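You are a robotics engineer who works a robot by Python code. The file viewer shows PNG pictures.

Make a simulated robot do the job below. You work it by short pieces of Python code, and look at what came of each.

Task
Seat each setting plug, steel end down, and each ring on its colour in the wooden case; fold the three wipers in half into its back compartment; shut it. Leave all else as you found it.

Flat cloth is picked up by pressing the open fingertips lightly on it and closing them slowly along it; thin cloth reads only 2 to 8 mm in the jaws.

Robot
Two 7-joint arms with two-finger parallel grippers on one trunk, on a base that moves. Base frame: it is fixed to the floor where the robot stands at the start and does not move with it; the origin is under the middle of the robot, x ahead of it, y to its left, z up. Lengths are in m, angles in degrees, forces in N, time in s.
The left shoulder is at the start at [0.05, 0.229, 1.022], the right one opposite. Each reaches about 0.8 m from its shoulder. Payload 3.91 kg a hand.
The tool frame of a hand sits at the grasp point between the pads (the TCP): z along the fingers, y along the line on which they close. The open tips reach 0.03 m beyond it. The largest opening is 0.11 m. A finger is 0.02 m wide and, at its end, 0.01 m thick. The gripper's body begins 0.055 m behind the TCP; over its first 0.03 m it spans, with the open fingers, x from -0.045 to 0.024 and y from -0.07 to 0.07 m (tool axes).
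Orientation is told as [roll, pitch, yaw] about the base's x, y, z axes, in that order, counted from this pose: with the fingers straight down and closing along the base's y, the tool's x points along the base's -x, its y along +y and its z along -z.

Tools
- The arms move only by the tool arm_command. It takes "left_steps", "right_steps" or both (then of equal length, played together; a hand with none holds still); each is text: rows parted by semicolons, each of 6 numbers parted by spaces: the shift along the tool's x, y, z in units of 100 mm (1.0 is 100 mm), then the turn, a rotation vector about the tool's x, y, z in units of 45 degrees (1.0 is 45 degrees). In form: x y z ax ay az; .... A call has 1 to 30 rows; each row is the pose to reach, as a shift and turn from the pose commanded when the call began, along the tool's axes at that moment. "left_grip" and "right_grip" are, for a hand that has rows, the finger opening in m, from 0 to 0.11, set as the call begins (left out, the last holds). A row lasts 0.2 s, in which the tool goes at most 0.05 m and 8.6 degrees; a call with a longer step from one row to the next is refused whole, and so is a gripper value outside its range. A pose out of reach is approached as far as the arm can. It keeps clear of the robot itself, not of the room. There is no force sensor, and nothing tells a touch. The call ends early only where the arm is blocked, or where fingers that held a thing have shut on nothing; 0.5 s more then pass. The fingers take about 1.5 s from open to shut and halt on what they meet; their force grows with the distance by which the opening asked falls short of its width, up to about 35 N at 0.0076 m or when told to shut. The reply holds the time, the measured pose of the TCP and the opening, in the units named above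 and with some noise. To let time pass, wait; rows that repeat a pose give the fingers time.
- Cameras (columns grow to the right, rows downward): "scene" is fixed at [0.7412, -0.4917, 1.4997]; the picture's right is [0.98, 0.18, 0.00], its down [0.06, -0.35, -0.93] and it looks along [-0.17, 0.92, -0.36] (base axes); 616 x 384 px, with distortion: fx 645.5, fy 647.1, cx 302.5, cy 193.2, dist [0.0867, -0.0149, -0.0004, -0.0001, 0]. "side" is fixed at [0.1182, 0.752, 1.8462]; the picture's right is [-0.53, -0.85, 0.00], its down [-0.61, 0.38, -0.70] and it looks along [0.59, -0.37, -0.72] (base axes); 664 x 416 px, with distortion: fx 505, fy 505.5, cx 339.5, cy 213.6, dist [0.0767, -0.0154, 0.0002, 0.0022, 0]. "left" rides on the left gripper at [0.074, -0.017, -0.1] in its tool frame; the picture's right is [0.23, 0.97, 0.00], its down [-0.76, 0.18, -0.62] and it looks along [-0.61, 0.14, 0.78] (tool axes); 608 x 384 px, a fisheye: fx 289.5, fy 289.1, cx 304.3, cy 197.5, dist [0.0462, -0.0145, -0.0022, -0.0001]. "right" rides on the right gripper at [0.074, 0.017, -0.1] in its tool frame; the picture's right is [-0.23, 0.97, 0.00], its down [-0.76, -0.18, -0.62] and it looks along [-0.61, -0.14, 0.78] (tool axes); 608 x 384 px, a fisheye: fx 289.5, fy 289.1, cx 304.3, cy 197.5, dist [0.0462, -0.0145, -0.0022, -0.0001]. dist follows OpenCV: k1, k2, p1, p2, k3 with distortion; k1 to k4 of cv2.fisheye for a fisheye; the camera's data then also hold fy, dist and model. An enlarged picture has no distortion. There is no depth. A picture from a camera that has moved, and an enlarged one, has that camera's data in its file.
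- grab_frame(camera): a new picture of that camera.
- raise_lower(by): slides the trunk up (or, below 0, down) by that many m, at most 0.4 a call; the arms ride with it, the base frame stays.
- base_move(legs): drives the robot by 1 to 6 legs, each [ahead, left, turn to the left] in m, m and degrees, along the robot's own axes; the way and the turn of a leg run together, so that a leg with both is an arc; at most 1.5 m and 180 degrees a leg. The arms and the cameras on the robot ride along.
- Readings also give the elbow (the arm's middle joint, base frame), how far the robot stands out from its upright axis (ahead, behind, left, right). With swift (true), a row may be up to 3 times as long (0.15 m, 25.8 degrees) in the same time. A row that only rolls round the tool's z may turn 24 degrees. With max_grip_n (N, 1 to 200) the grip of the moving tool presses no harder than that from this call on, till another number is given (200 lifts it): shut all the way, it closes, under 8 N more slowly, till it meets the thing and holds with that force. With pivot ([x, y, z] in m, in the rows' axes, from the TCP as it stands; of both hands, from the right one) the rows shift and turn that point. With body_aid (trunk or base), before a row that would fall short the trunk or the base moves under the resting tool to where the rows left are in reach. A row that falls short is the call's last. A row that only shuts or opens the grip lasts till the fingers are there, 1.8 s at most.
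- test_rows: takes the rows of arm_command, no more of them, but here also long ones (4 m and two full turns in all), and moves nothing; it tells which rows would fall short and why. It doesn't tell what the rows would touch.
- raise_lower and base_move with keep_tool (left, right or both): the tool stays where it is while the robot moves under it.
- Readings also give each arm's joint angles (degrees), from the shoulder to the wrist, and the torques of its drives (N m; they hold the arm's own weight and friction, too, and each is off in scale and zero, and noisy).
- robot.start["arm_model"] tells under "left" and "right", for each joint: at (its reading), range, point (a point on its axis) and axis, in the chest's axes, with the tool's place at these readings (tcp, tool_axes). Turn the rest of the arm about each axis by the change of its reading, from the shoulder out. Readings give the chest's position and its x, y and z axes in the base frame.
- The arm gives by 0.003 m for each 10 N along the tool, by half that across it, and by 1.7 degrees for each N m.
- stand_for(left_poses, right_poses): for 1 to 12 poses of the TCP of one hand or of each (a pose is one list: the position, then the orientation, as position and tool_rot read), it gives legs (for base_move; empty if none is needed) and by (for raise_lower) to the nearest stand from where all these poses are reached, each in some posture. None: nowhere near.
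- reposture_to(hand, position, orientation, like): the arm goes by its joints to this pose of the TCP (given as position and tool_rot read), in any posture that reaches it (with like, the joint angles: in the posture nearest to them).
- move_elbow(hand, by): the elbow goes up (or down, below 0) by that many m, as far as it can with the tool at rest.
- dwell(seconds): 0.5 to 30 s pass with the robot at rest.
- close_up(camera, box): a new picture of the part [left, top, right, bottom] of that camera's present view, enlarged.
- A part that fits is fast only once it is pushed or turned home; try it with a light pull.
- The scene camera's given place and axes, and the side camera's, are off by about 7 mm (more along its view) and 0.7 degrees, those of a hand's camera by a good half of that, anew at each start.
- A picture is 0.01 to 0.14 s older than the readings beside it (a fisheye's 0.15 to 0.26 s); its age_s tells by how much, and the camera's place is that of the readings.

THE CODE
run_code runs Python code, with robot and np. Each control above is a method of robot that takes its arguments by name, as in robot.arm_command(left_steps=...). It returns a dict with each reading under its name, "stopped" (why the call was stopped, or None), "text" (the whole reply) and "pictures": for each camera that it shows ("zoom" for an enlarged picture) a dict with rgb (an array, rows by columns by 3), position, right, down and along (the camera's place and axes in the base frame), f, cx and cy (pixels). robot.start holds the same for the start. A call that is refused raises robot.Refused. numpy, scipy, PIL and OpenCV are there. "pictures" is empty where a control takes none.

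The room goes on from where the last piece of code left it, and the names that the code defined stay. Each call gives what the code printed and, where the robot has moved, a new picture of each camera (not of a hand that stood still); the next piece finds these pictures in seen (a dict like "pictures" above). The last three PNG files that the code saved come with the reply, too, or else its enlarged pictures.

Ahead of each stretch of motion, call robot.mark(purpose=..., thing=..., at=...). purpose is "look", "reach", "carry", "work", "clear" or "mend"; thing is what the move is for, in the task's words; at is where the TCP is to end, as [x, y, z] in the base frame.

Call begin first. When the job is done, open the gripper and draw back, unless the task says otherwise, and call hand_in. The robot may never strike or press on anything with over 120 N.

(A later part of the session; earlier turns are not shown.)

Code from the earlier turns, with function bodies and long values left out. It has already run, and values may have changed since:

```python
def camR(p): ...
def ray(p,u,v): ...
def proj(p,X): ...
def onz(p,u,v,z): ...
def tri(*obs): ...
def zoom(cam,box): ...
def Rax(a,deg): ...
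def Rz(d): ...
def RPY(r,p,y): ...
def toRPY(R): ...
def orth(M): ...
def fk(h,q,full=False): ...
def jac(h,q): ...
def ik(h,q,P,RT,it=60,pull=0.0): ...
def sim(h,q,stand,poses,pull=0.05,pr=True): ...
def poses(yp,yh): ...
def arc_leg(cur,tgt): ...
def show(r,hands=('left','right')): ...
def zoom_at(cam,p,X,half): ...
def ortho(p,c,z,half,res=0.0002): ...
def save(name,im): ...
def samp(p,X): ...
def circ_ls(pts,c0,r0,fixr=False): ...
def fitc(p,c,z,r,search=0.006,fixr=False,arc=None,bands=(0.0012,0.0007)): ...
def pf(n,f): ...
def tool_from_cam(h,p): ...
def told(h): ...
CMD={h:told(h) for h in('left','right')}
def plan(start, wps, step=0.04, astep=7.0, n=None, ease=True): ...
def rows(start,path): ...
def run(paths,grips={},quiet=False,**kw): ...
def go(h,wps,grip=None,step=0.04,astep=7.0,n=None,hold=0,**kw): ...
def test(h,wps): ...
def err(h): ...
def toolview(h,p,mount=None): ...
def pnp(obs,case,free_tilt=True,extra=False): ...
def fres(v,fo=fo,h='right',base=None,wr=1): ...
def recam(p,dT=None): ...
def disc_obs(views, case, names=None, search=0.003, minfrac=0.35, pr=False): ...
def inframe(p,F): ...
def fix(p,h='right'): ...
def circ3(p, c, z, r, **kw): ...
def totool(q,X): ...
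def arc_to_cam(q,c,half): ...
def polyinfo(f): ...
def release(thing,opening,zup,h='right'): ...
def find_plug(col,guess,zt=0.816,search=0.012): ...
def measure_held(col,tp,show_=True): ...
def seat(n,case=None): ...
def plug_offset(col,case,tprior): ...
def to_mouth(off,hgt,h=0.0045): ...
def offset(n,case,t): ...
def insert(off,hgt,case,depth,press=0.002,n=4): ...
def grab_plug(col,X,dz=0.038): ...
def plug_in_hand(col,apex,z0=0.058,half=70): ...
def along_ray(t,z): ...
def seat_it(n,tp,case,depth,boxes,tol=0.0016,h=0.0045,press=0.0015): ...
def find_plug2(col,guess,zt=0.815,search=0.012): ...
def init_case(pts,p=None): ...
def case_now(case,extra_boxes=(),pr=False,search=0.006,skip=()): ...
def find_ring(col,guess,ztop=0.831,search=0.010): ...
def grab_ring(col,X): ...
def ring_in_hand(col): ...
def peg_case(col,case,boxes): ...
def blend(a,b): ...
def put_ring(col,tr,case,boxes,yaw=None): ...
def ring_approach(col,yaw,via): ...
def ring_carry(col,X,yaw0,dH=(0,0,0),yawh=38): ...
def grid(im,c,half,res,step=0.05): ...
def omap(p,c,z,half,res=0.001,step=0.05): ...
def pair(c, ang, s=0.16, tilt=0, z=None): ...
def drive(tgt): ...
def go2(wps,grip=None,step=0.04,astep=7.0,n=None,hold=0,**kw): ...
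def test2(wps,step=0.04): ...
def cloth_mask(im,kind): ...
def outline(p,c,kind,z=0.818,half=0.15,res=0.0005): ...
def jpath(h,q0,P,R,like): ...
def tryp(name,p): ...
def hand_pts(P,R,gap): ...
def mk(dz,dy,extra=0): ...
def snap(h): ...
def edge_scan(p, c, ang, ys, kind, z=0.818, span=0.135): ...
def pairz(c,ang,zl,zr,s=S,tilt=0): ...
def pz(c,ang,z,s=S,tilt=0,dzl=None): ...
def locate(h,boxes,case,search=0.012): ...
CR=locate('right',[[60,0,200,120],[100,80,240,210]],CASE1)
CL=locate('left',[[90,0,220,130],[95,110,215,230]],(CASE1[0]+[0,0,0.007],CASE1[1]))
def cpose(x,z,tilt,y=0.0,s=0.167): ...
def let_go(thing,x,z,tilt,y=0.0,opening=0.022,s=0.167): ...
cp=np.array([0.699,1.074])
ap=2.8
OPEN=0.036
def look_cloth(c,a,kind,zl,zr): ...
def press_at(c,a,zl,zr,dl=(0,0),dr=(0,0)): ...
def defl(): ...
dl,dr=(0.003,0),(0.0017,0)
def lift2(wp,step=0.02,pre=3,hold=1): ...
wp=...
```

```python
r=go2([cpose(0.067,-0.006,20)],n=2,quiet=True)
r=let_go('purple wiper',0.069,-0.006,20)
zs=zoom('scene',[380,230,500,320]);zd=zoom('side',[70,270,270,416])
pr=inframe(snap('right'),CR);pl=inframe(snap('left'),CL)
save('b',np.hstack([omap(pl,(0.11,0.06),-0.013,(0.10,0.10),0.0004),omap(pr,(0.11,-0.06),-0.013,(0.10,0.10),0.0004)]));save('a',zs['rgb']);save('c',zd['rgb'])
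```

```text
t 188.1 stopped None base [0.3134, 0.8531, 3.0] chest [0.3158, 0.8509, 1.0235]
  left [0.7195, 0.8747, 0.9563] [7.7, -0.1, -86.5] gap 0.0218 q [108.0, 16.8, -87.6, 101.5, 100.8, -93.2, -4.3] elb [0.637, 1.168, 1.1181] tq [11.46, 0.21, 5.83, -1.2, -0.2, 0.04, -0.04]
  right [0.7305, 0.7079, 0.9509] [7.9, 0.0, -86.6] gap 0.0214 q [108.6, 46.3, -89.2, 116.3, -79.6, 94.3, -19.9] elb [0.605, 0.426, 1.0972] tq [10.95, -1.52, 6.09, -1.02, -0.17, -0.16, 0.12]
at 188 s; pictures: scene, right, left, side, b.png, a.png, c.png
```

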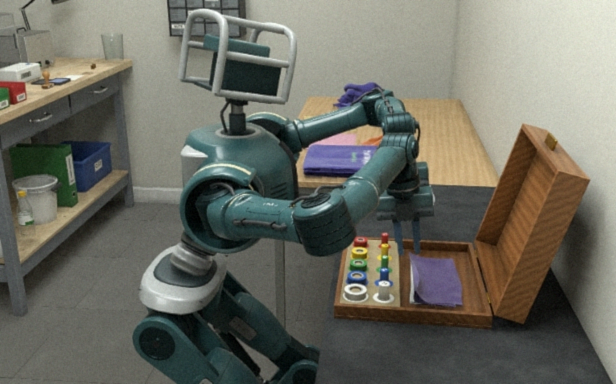

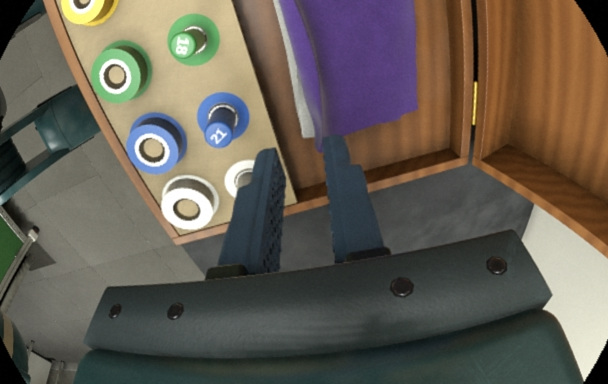

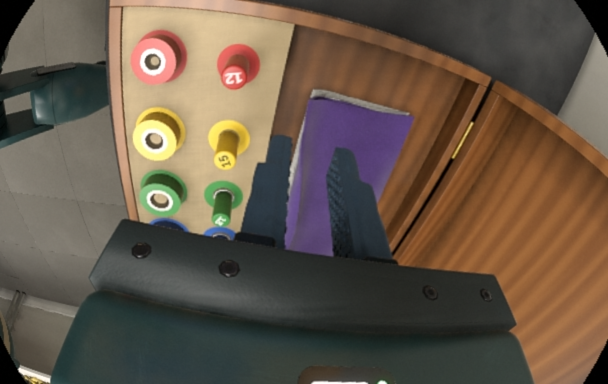

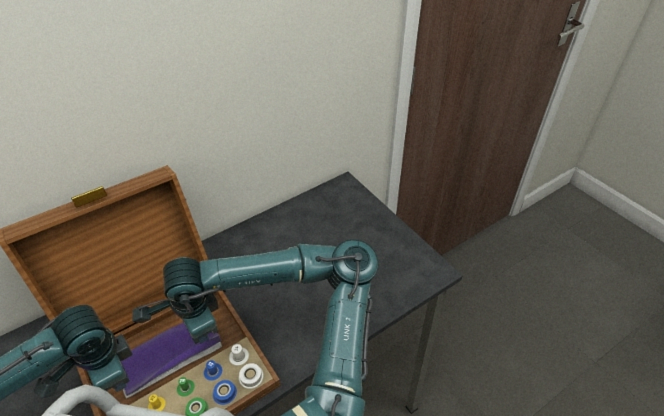

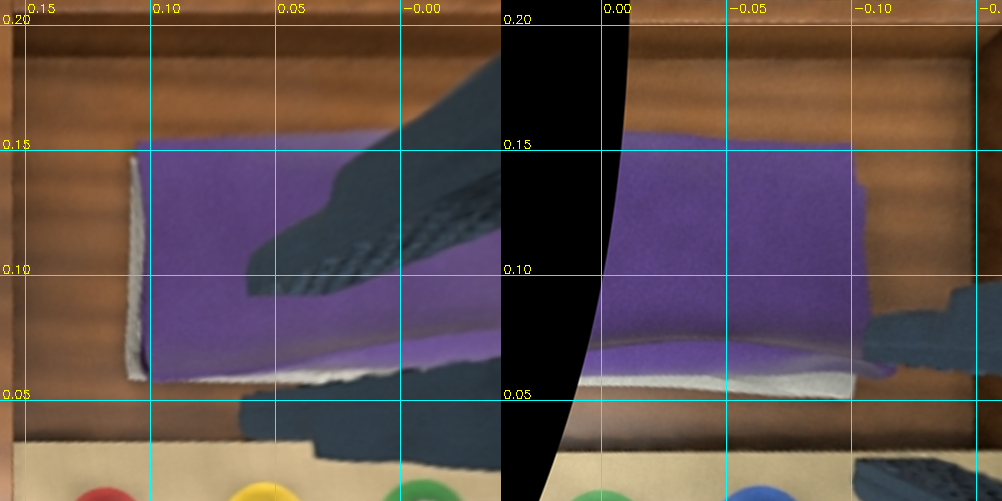

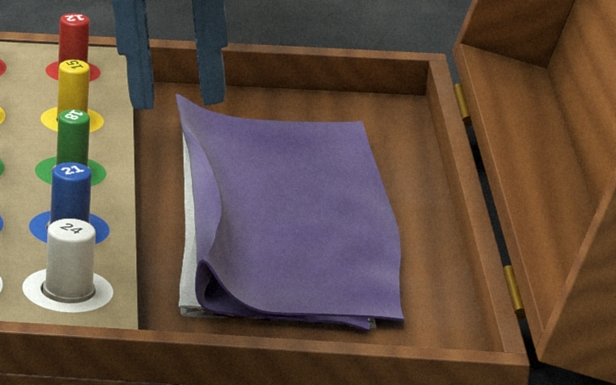

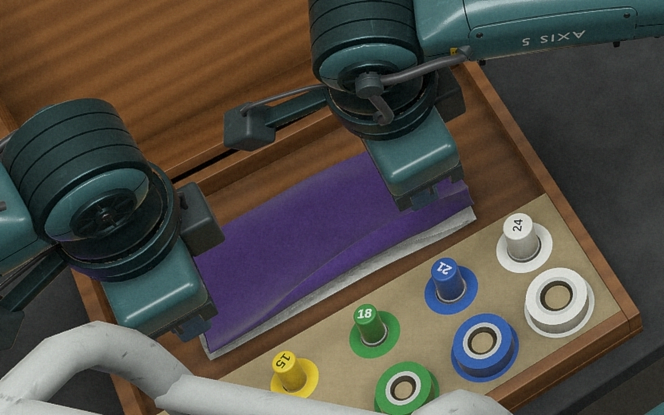

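```python
cg=np.array([0.685,1.306]);ag=2.7
robot.mark(purpose='reach',thing='grey wiper',at=[float(x) for x in pz(cg,ag,0.819)['right'][0]])
drive((0.29,1.07,5))
EO={h:(told(h)[0]-CMD[h][0])*[1,1,0] for h in CMD}
pl=snap('left');save('b',omap(pl,cg,0.826,(0.15,0.2),0.0006))
wp=[pz((0.692,1.24),3.0,0.895),pz(cg+[0.0,-0.006],ag,0.86),pz(cg,ag,0.831)]
test2(wp+[pz(cg,ag,0.816)])
```

```text
t 190.6 stopped None base [0.2927, 1.0632, 5.1] chest [0.2931, 1.0638, 1.0236]
  left [0.6958, 1.1019, 0.956] [7.7, -0.1, -84.5] gap 0.0218 q [108.0, 16.8, -87.6, 101.5, 100.7, -93.2, -4.3] elb [0.6029, 1.392, 1.1181] tq [12.03, 0.15, 5.84, -1.34, -0.12, -0.07, -0.01]
  right [0.7123, 0.9353, 0.9505] [7.9, 0.0, -84.7] gap 0.0214 q [108.5, 46.3, -89.2, 116.3, -79.6, 94.3, -19.9] elb [0.597, 0.649, 1.097] tq [11.01, -1.4, 6.27, -1.72, -0.05, -0.14, 0.05]
every row is in reach
at 191 s; pictures: scene, right, left, side, b.png
```

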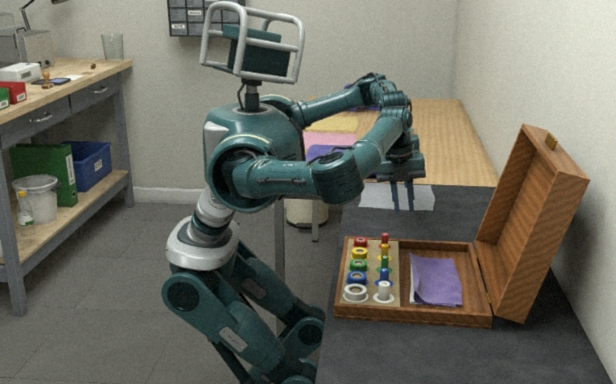

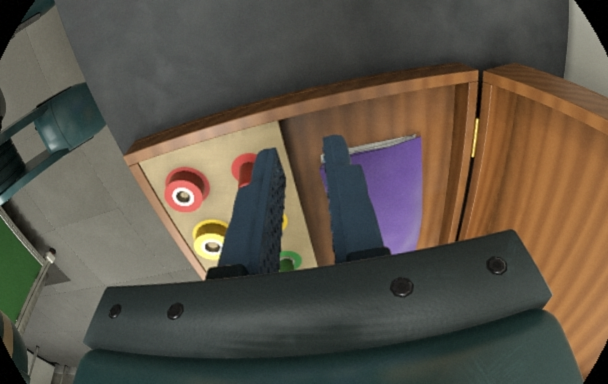

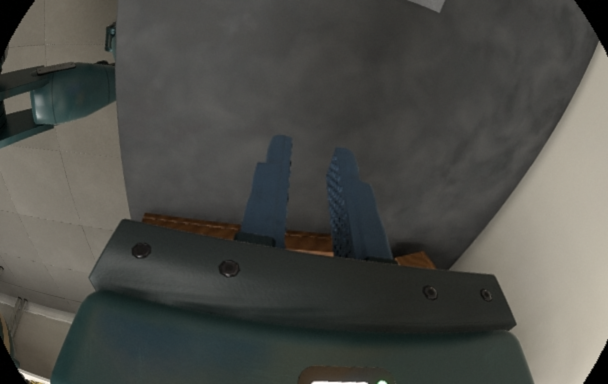

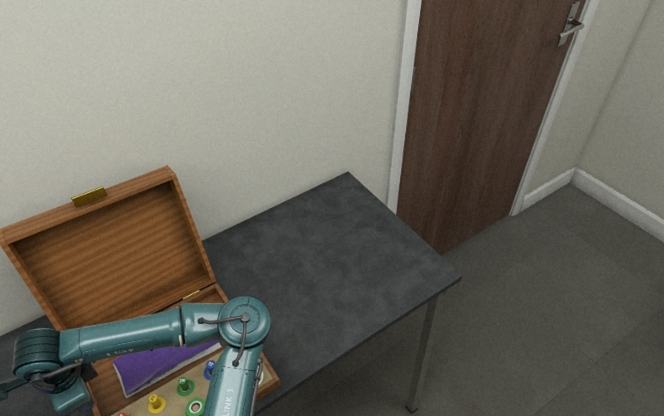

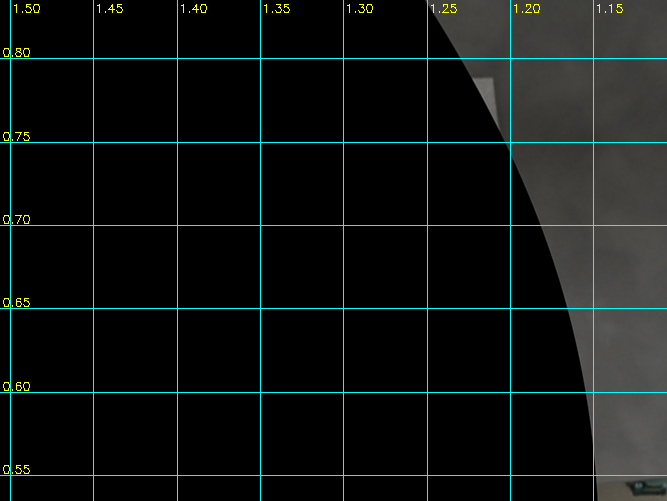

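```python
r=go2(wp,step=0.035,hold=3,grip=OPEN);err('left');err('right')
look_cloth(cg,ag,'grey',0.826,0.819)
```

```text
t 193.5 stopped None base [0.2927, 1.0635, 5.1] chest [0.2931, 1.0643, 1.0221]
  left [0.6818, 1.3896, 0.8682] [-0.2, -0.3, -87.4] gap 0.0357 q [97.0, 64.4, -91.8, 112.2, 94.9, -93.0, -44.5] elb [0.449, 1.5801, 1.0401] tq [8.98, -1.02, 5.87, 0.37, -0.1, 0.08, -0.04]
  right [0.6888, 1.2232, 0.8622] [-0.2, -0.1, -87.4] gap 0.0354 q [99.0, -7.2, -95.0, 76.3, -79.8, 86.4, -4.9] elb [0.6581, 0.9251, 1.0681] tq [13.93, 0.88, 6.3, -0.66, 0.06, -0.07, 0.08]
  told-cmd mm [-2.39  0.13 -0.72] deg [-0.36  0.26 -0.07] rpy [ -0.27  -0.35 -87.37]
  told-cmd mm [-0.29  2.7   1.02] deg [-0.13  0.2  -0.06] rpy [ -0.21  -0.12 -87.36]
left tool at [-0.0006  0.0831  0.8683]
[[ 0.05   -0.102   0.1048  0.0014  0.2068]
 [ 0.06   -0.1016  0.104   0.0012  0.2056]
 [ 0.07   -0.1016  0.1032  0.0008  0.2048]
 [ 0.08   -0.1024  0.1028  0.0002  0.2052]
 [ 0.09   -0.1032  0.1028 -0.0002  0.206 ]
 [ 0.1    -0.1048  0.1028 -0.001   0.2076]]
right tool at [ 0.0002 -0.0818  0.862 ]
[[-0.09   -0.104   0.1024 -0.0008  0.2064]
 [-0.08   -0.1028  0.1028 -0.      0.2056]
 [-0.07   -0.1016  0.1036  0.001   0.2052]
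 [-0.06   -0.1008  0.1048  0.002   0.2056]
 [-0.05   -0.1004  0.106   0.0028  0.2064]
 [-0.04   -0.1     0.108   0.004   0.208 ]]
at 194 s; pictures: scene, right, left, side, a.png
```

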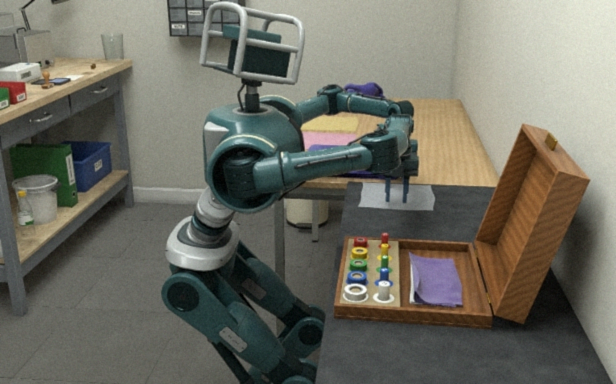

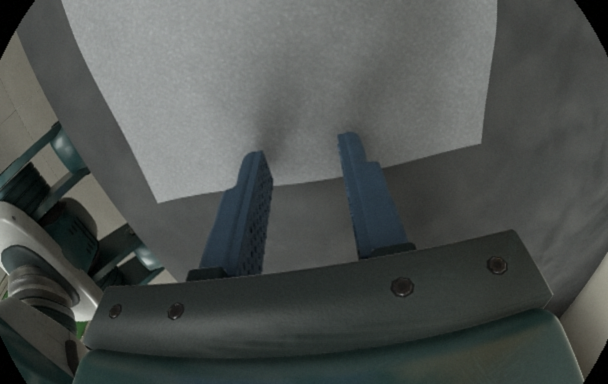

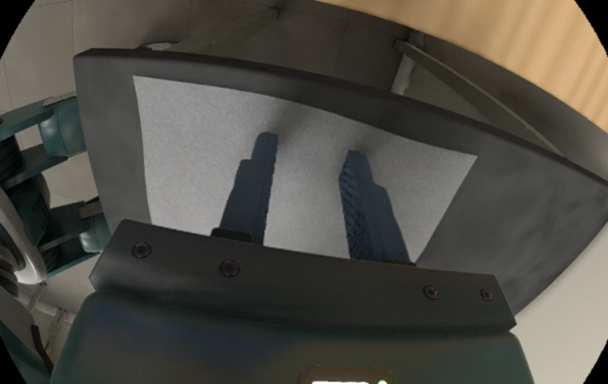

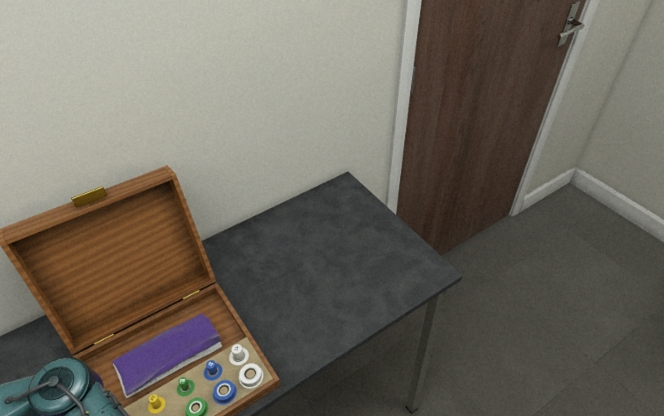

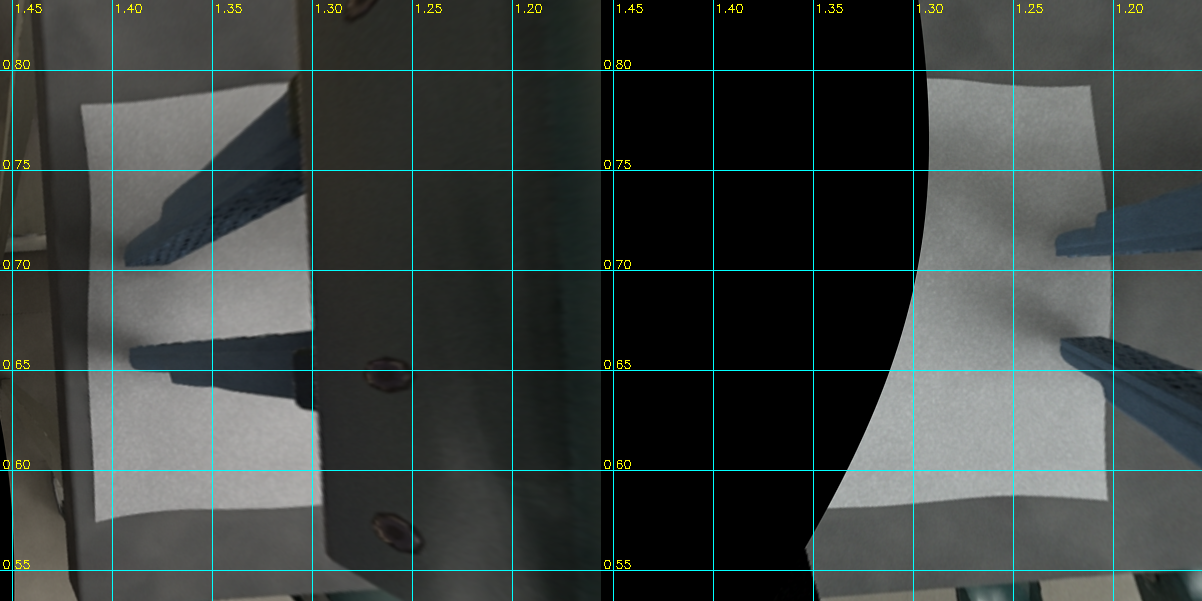

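```python
d0=defl()
dl,dr=(0.003,0),(0.002,0)
r=go2([press_at(cg,ag,0.832,0.825,dl,dr),press_at(cg,ag,0.8238,0.8152,dl,dr)],n=3,hold=1);d=defl()
dd={h:d[h]-d0[h] for h in d};print(dd)
if min(dd.values())>0.001:
    robot.mark(purpose='work',thing='grey wiper',at=[float(x) for x in CMD['right'][0]])
    w=press_at(cg,ag,0.8238+dd['left']-0.0025,0.8152+dd['right']-0.0022,dl,dr)
    r=go2([w],n=1,hold=9,grip=0.0,max_grip_n=7);defl()
zl=zoom('left',[230,80,390,240]);zr=zoom('right',[220,70,390,240]);save('a',np.hstack([zl['rgb'],zr['rgb']]))
print(edge_scan(snap('left'),cg,ag,[0.09,0.1],'grey',z=0.826,span=0.12));print(edge_scan(snap('right'),cg,ag,[-0.08,-0.06],'grey',z=0.819,span=0.12))
```

```text
gives mm {'left': np.float64(-0.72), 'right': np.float64(1.02)}
t 194.5 stopped None base [0.2926, 1.0635, 5.1] chest [0.2924, 1.064, 1.0224]
  left [0.6844, 1.3896, 0.8558] [0.1, -0.3, -87.3] gap 0.0354 q [95.4, 64.2, -92.3, 111.9, 93.4, -91.3, -44.6] elb [0.4509, 1.58, 1.0359] tq [7.06, -1.91, 4.22, 0.6, -0.01, 0.23, -0.04]
  right [0.6916, 1.2237, 0.8485] [0.0, 0.0, -87.3] gap 0.0354 q [97.6, -7.4, -96.1, 75.8, -80.9, 85.2, -5.3] elb [0.659, 0.926, 1.061] tq [12.82, -0.29, 5.3, -0.42, 0.16, 0.0, 0.1]
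gives mm {'left': np.float64(2.3), 'right': np.float64(3.29)}
{'left': np.float64(0.003022524363258672), 'right': np.float64(0.002266283843730732)}
t 199.1 stopped None base [0.2927, 1.0635, 5.1] chest [0.2925, 1.0639, 1.0222]
  left [0.6846, 1.3887, 0.8561] [-0.2, -0.1, -87.5] gap 0.0024 q [95.4, 63.9, -92.2, 111.7, 93.5, -91.7, -44.6] elb [0.453, 1.579, 1.0361] tq [7.48, -0.56, 4.03, 0.08, -0.25, -0.06, -0.04]
  right [0.6912, 1.224, 0.8487] [0.2, 0.1, -87.6] gap 0.0027 q [97.7, -7.3, -96.0, 76.1, -81.0, 85.0, -4.8] elb [0.659, 0.926, 1.061] tq [12.22, 0.46, 5.2, -0.36, 0.09, 0.09, 0.09]
gives mm {'left': np.float64(1.81), 'right': np.float64(3.39)}
[[ 0.09   -0.0896 -0.0176]
 [ 0.1    -0.0912 -0.0268]]
[[-0.08   -0.0872  0.0904]
 [-0.06   -0.0856  0.0924]]
at 199 s; pictures: scene, right, left, side, a.png
```

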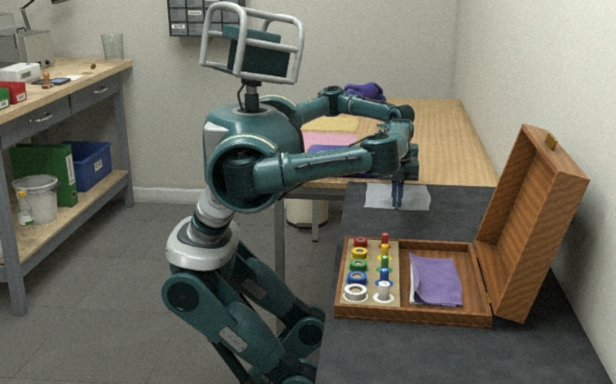

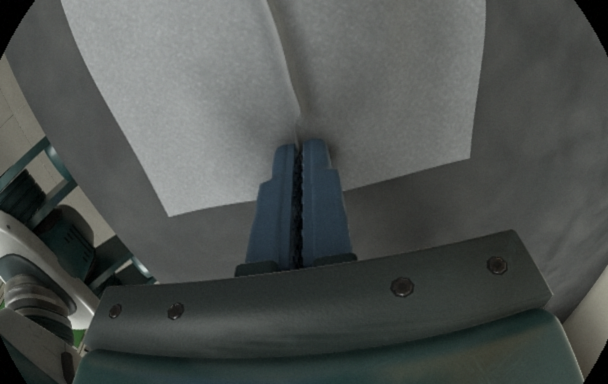

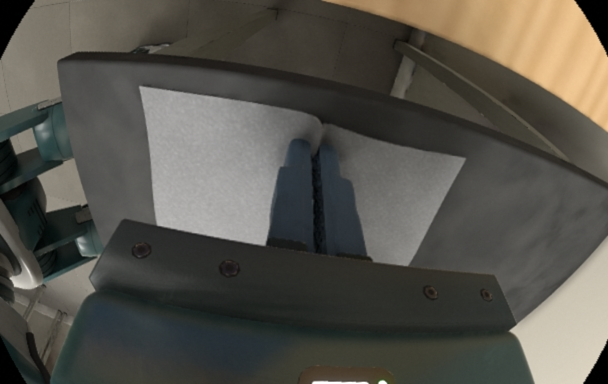

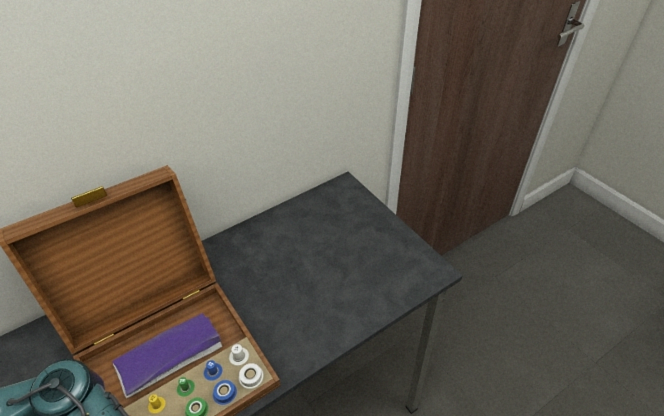

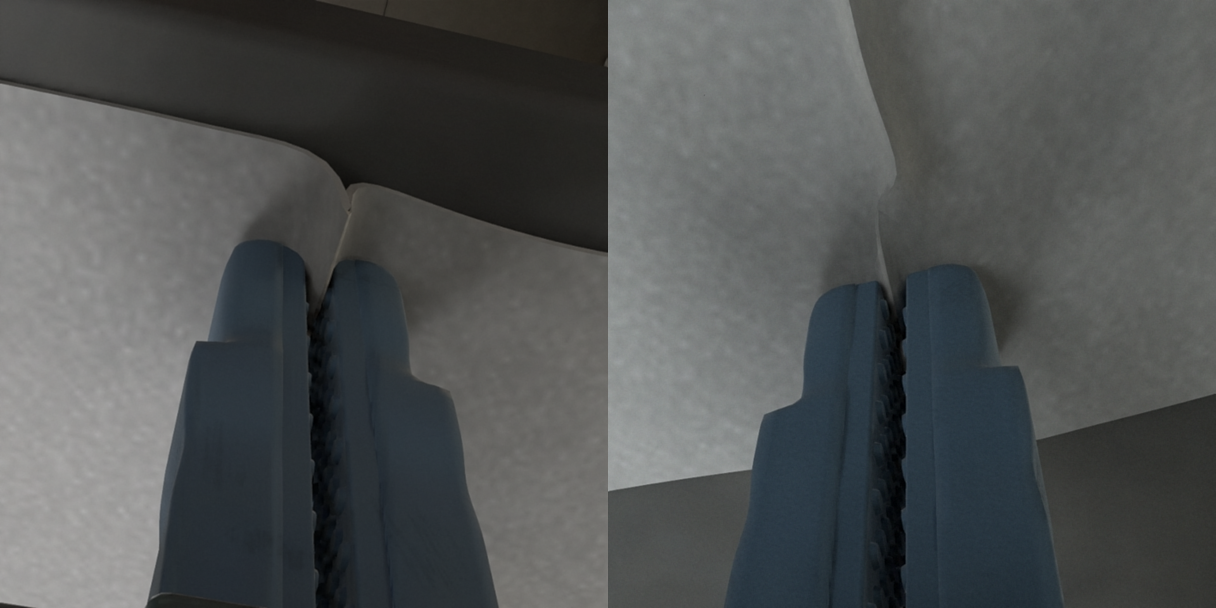

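```python
robot.mark(purpose='carry',thing='grey wiper',at=[0.77,0.70,0.87])
r=lift2([press_at(cg,ag,0.915,0.907,dl,dr),press_at(cg+[0.012,-0.025],ag+0.5,0.975,0.967,dl,dr),press_at((0.765,1.04),5.3,0.988,0.980,dl,dr)],step=0.026,pre=1,hold=0)
assert min(r['left_finger_gap'],r['right_finger_gap'])>0.0015
drive((0.313,0.85,3.2))
zs=zoom('scene',[370,180,520,320])
```

```text
every row is in reach
t 203.4 stopped None base [0.2927, 1.0635, 5.1] chest [0.293, 1.0642, 1.0229]
  left [0.7621, 1.1235, 1.0171] [-0.2, -0.1, -84.5] gap 0.0024 q [112.6, 12.5, -88.6, 75.4, 110.3, -101.3, -24.2] elb [0.601, 1.3689, 1.1411] tq [13.08, 1.66, 5.42, -1.16, -0.06, -0.09, -0.06]
  right [0.7744, 0.9582, 1.0113] [-0.1, -0.1, -84.6] gap 0.0027 q [112.4, 33.4, -89.3, 88.7, -71.1, 103.3, -32.7] elb [0.6238, 0.7091, 1.1259] tq [13.23, -1.07, 6.04, -1.69, -0.03, 0.08, 0.0]
t 206.2 stopped None base [0.3102, 0.8548, 2.8] chest [0.3116, 0.8579, 1.023]
  left [0.7828, 0.9002, 1.0172] [-0.2, -0.1, -86.6] gap 0.0024 q [112.6, 12.5, -88.6, 75.4, 110.3, -101.3, -24.2] elb [0.6298, 1.1511, 1.1412] tq [13.15, 1.6, 5.34, -1.15, -0.06, -0.14, -0.05]
  right [0.7889, 0.7344, 1.0113] [-0.1, 0.0, -86.7] gap 0.0027 q [112.4, 33.4, -89.3, 88.7, -71.1, 103.3, -32.7] elb [0.6298, 0.4901, 1.1261] tq [13.86, -1.67, 6.07, -1.88, -0.06, 0.21, 0.1]
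at 207 s; pictures: scene, right, left, side, 617_zoom.png
```

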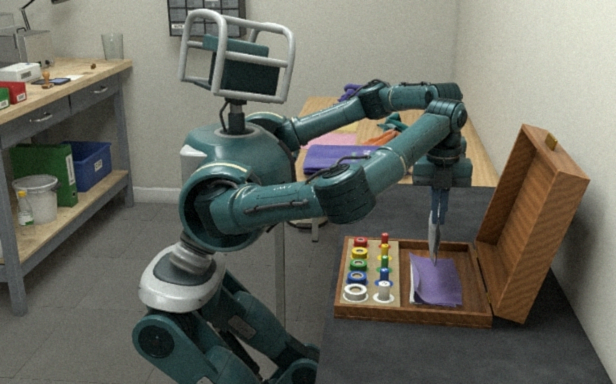

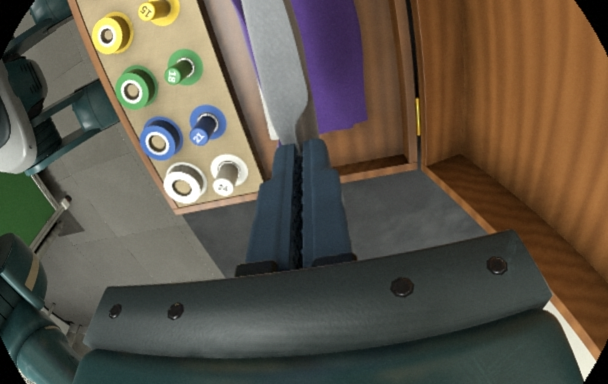

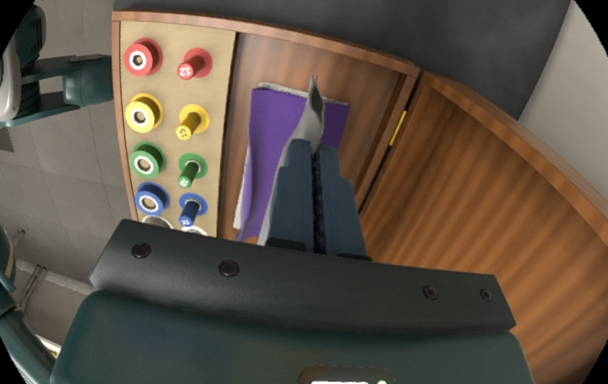

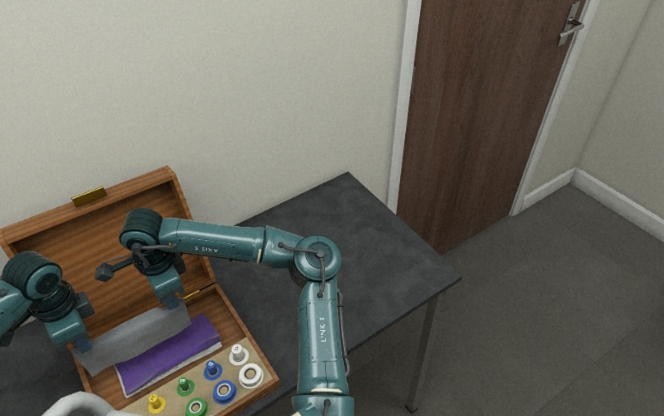

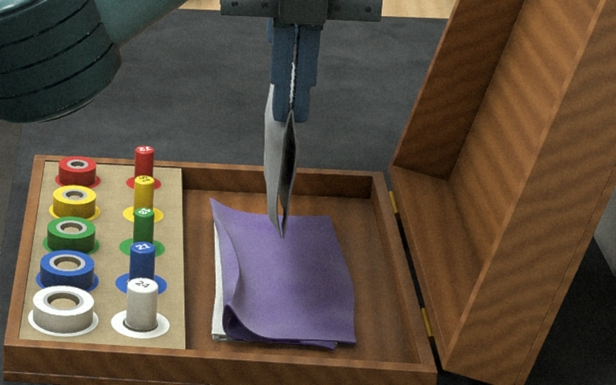

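```python
CR=locate('right',[[85,0,215,110],[125,90,260,220]],CR,search=0.008)
CL=locate('left',[[110,25,230,145],[115,120,230,235]],CL,search=0.008)
EO={h:(told(h)[0]-CMD[h][0])*[1,1,0] for h in CMD}
tips={}
for h,c in(('right',CR),('left',CL)):
    P,R=told(h);tips[h]=c[1].T@(P+R[:,2]*0.03-c[0]);print(h,'tips in case frame',tips[h])
sg=float(tips['left'][1]-tips['right'][1]);print(sg)
assert abs(sg-0.167)<0.004
wp=[cpose(0.168,0.112,10,y=0.008),cpose(0.183,0.078,15),cpose(0.170,0.062,17),cpose(0.126,0.027,22),cpose(0.083,-0.002,27)]
test2(wp,0.02)
robot.mark(purpose='work',thing='grey wiper',at=[float(x) for x in wp[-1]['right'][0]])
r=go2(wp,step=0.015,hold=2);defl()
zs=zoom('scene',[380,220,500,320]);zl=zoom('left',[240,50,460,270]);zr=zoom('right',[200,0,460,220])
```

```text
pnp T [0.6836 0.774  0.8449] rpy [0.25 0.08 3.65] bias mm [-0.01  0.  ] rms mm 0.060 n 8
pnp T [0.6836 0.774  0.8449] rpy [0.25 0.09 3.65] bias mm [-0.01  0.  ] rms mm 0.058 n 8
pnp T [0.6836 0.774  0.8449] rpy [0.25 0.09 3.65] bias mm [-0.01  0.  ] rms mm 0.064 n 8
pnp T [0.681  0.7739 0.8501] rpy [ 0.59 -0.15  3.24] bias mm [-0.  0.] rms mm 0.081 n 9
pnp T [0.681  0.7739 0.8501] rpy [ 0.59 -0.16  3.24] bias mm [-0.  0.] rms mm 0.081 n 9
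pnp T [0.681  0.7739 0.8501] rpy [ 0.59 -0.16  3.24] bias mm [-0.  0.] rms mm 0.083 n 9
right tips in case frame [ 0.1024 -0.0452  0.1367]
left tips in case frame [0.1074 0.1206 0.1358]
0.16580460678238185
every row is in reach
t 210.6 stopped None base [0.3102, 0.8545, 2.8] chest [0.3118, 0.8574, 1.0221]
  left [0.7468, 0.8611, 0.8751] [27.0, -0.1, -86.4] gap 0.0024 q [107.6, 12.0, -102.8, 108.5, 76.4, -79.4, 9.5] elb [0.642, 1.1489, 1.1109] tq [12.02, 0.87, 5.35, -1.38, -0.26, -0.47, -0.09]
  right [0.7576, 0.6944, 0.8702] [26.9, 0.0, -86.5] gap 0.0027 q [101.5, 53.8, -99.1, 127.8, -110.7, 78.7, -13.7] elb [0.5811, 0.4031, 1.0592] tq [10.61, -1.34, 6.09, -1.27, -0.45, 0.32, 0.06]
gives mm {'left': np.float64(-0.88), 'right': np.float64(1.04)}
at 211 s; pictures: scene, right, left, side, 631_zoom.png, 632_zoom.png, 633_zoom.png
```

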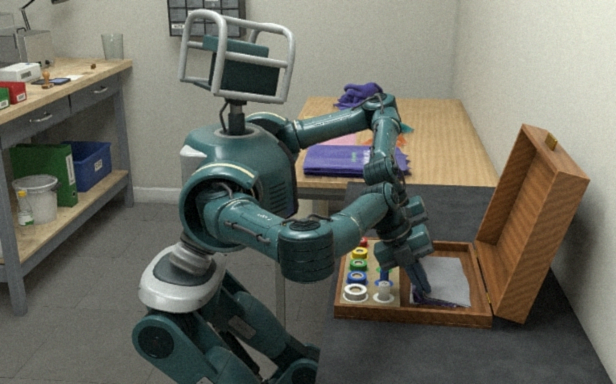

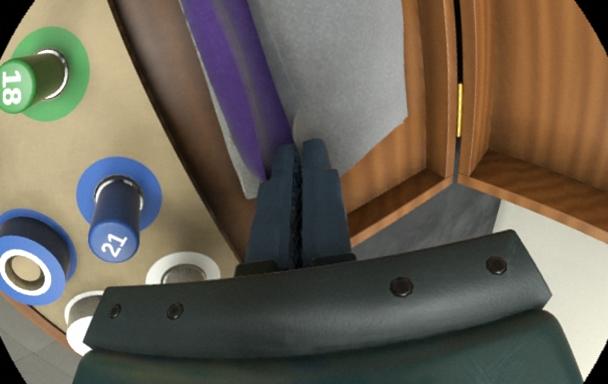

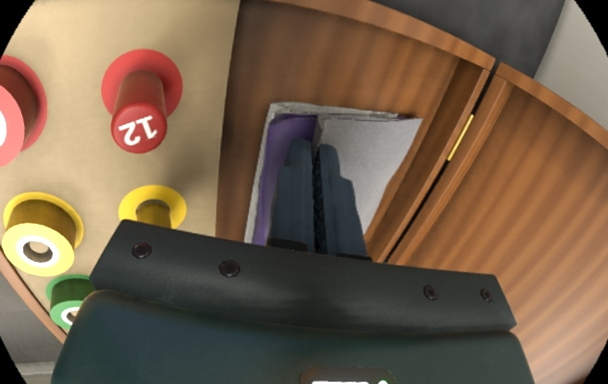

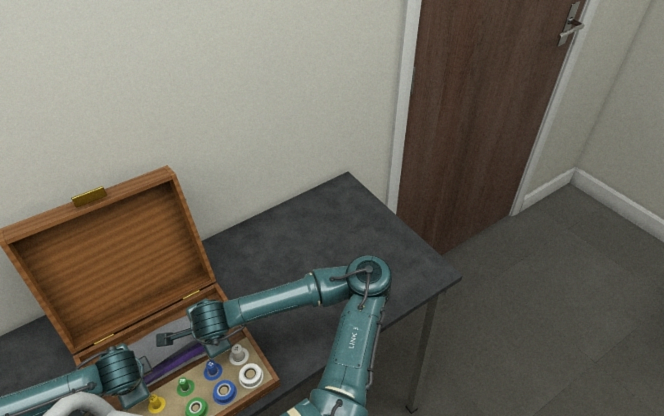

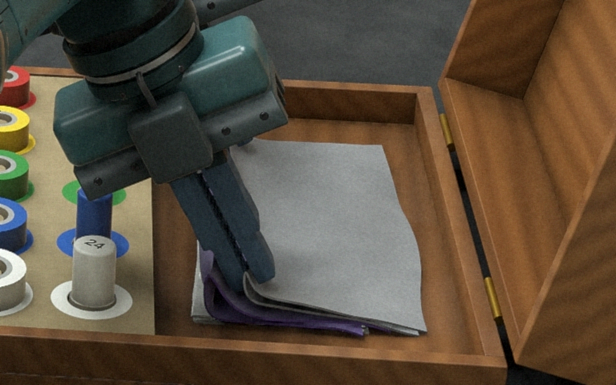

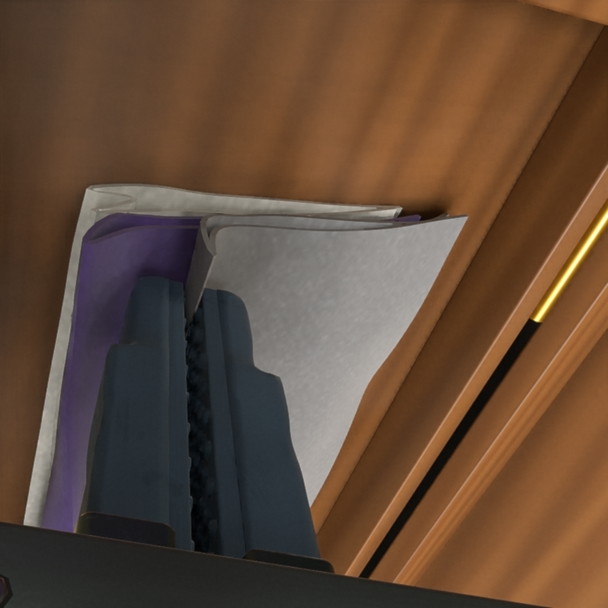

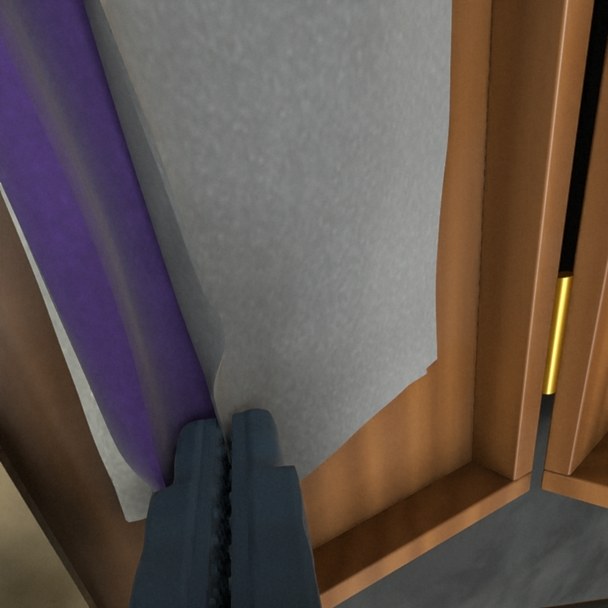

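```python
wp=[cpose(0.076,0.002,27),cpose(0.066,0.011,26),cpose(0.058,0.035,22),cpose(0.058,0.085,10)]
robot.mark(purpose='clear',thing='grey wiper',at=[float(v) for v in wp[-1]['right'][0]])
N=max(len(plan(CMD[h],[w[h] for w in wp],0.016)) for h in CMD)
paths={h:[CMD[h]]+plan(CMD[h],[w[h] for w in wp],0.016,7,N) for h in CMD}
paths={h:p+[p[-1]]*2 for h,p in paths.items()}
r=run(paths,{h:0.022 for h in CMD})
zs=zoom('scene',[380,230,500,320]);zd=zoom('side',[70,270,270,416])
pr=inframe(snap('right'),CR);pl=inframe(snap('left'),CL)
save('b',np.hstack([omap(pl,(0.11,0.06),-0.010,(0.10,0.10),0.0004),omap(pr,(0.11,-0.06),-0.010,(0.10,0.10),0.0004)]));save('a',zs['rgb']);save('c',zd['rgb'])
```

```text
t 213.4 stopped None base [0.3102, 0.8544, 2.8] chest [0.3117, 0.8574, 1.0225]
  left [0.7299, 0.8591, 0.9652] [9.8, -0.2, -86.5] gap 0.0224 q [111.8, 12.6, -90.7, 96.3, 101.9, -90.5, -5.7] elb [0.6323, 1.1511, 1.1361] tq [11.65, 0.69, 5.71, -1.4, -0.24, 0.14, -0.01]
  right [0.7414, 0.6926, 0.9606] [10.2, -0.1, -86.2] gap 0.0218 q [110.3, 49.3, -89.9, 114.9, -80.7, 94.2, -25.0] elb [0.5881, 0.42, 1.0979] tq [10.99, -2.17, 6.11, -1.05, -0.2, -0.21, 0.07]
at 213 s; pictures: scene, right, left, side, b.png, a.png, c.png
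```

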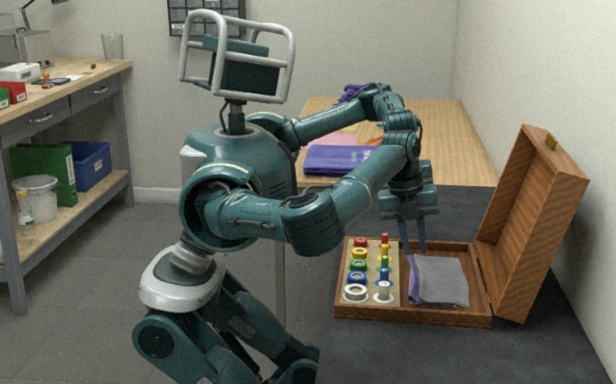

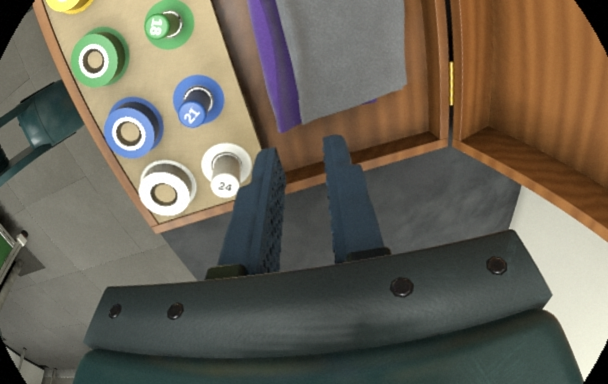

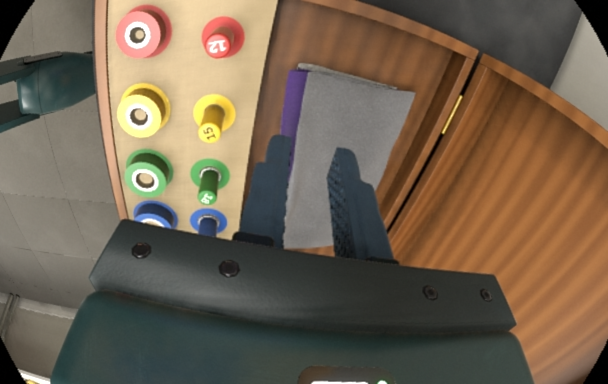

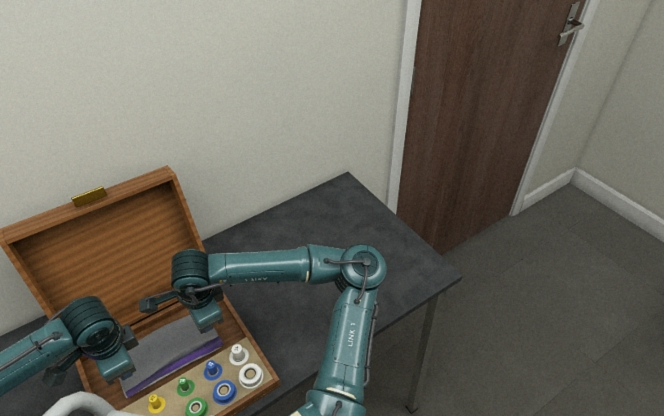

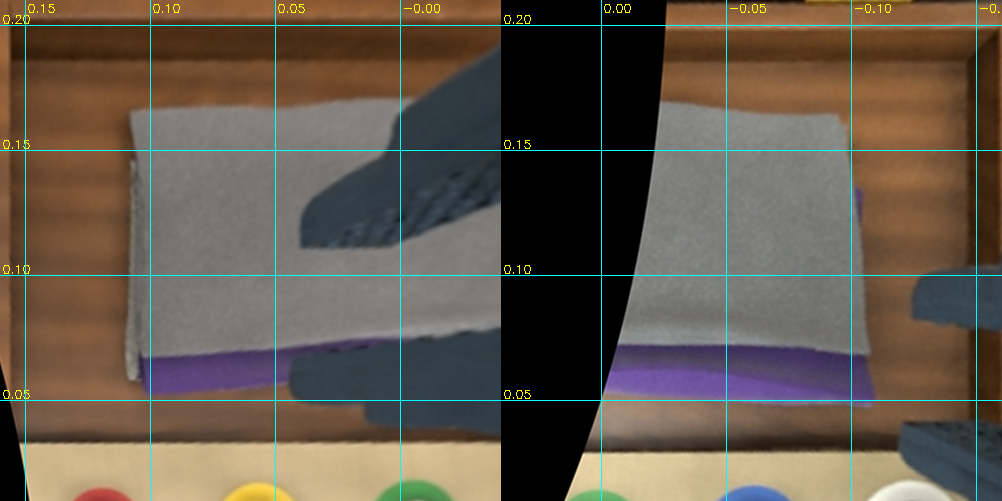

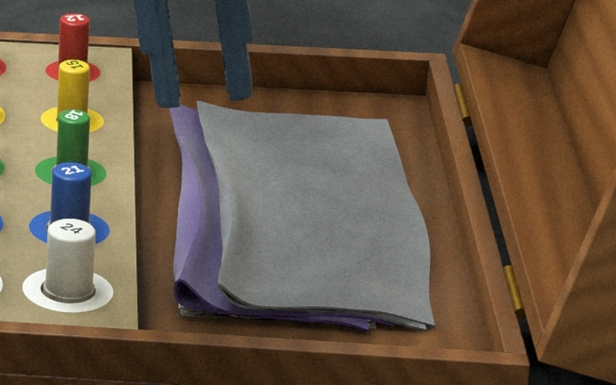

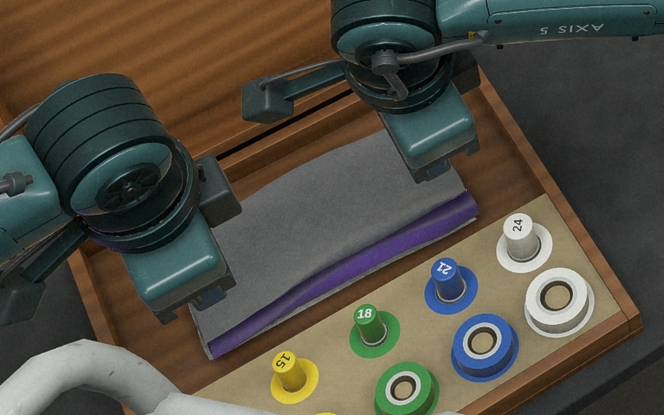

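```python
t1=zoom('scene',[525,118,585,168]);t2=zoom('side',[55,172,125,222])
save('a',t1['rgb']);save('b',t2['rgb']);save('c',zoom('scene',[455,225,545,335])['rgb'])
```

```text
at 213 s; pictures: a.png, b.png, c.png
```

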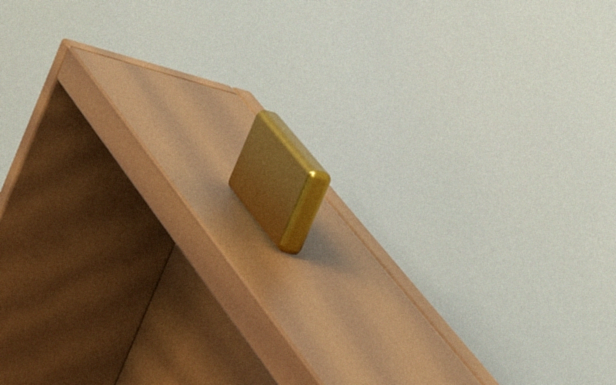

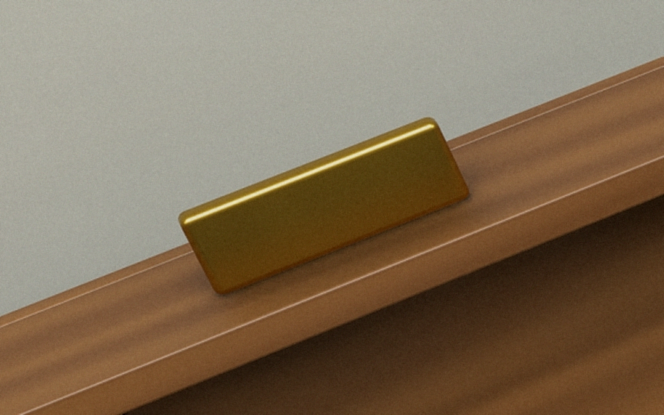

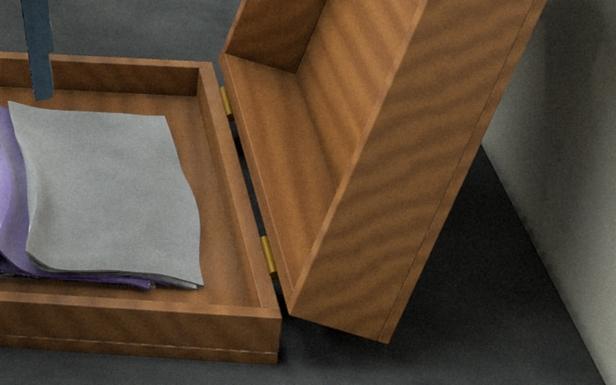

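```python
a=zoom('scene',[325,228,445,328]);b=zoom('side',[140,325,290,416])
pts={}
for n,p,q in [('ro',(312,172),(437,124)),('rb',(279,248),(471,197)),('lo',(260,112),(182,221)),('lb',(229,184),(219,295))]:
    pts[n],e=tri((t1,*p),(t2,*q));print(n,pts[n],e)
# the case in the fixed cameras' frame: plug tops and hinge pins
hz=zoom('scene',[455,225,545,335]);hs=zoom('side',[70,270,270,416])
h1,e1=tri((hz,268,254),(hs,392,68));print('hinge R',h1,e1)
save('a',hs['rgb']);save('b',a['rgb']);save('c',b['rgb'])
lc,e=tri((t1,65,40),(zoom('side',[0,150,240,300]),5,255));print('lid left rim corner',lc,e)
```

```text
ro [0.9965 0.7592 1.1551] [0.8, 0.8]
rb [0.9912 0.759  1.1353] [0.7, 0.7]
lo [0.9941 0.8182 1.1543] [1.3, 1.3]
lb [0.9888 0.8182 1.1347] [1.0, 1.0]
hinge R [0.8983 0.6784 0.8528] [0.1, 0.1]
lid left rim corner [0.9651 0.9538 1.1364] [0.9, 0.9]
at 213 s; pictures: a.png, b.png, c.png
```

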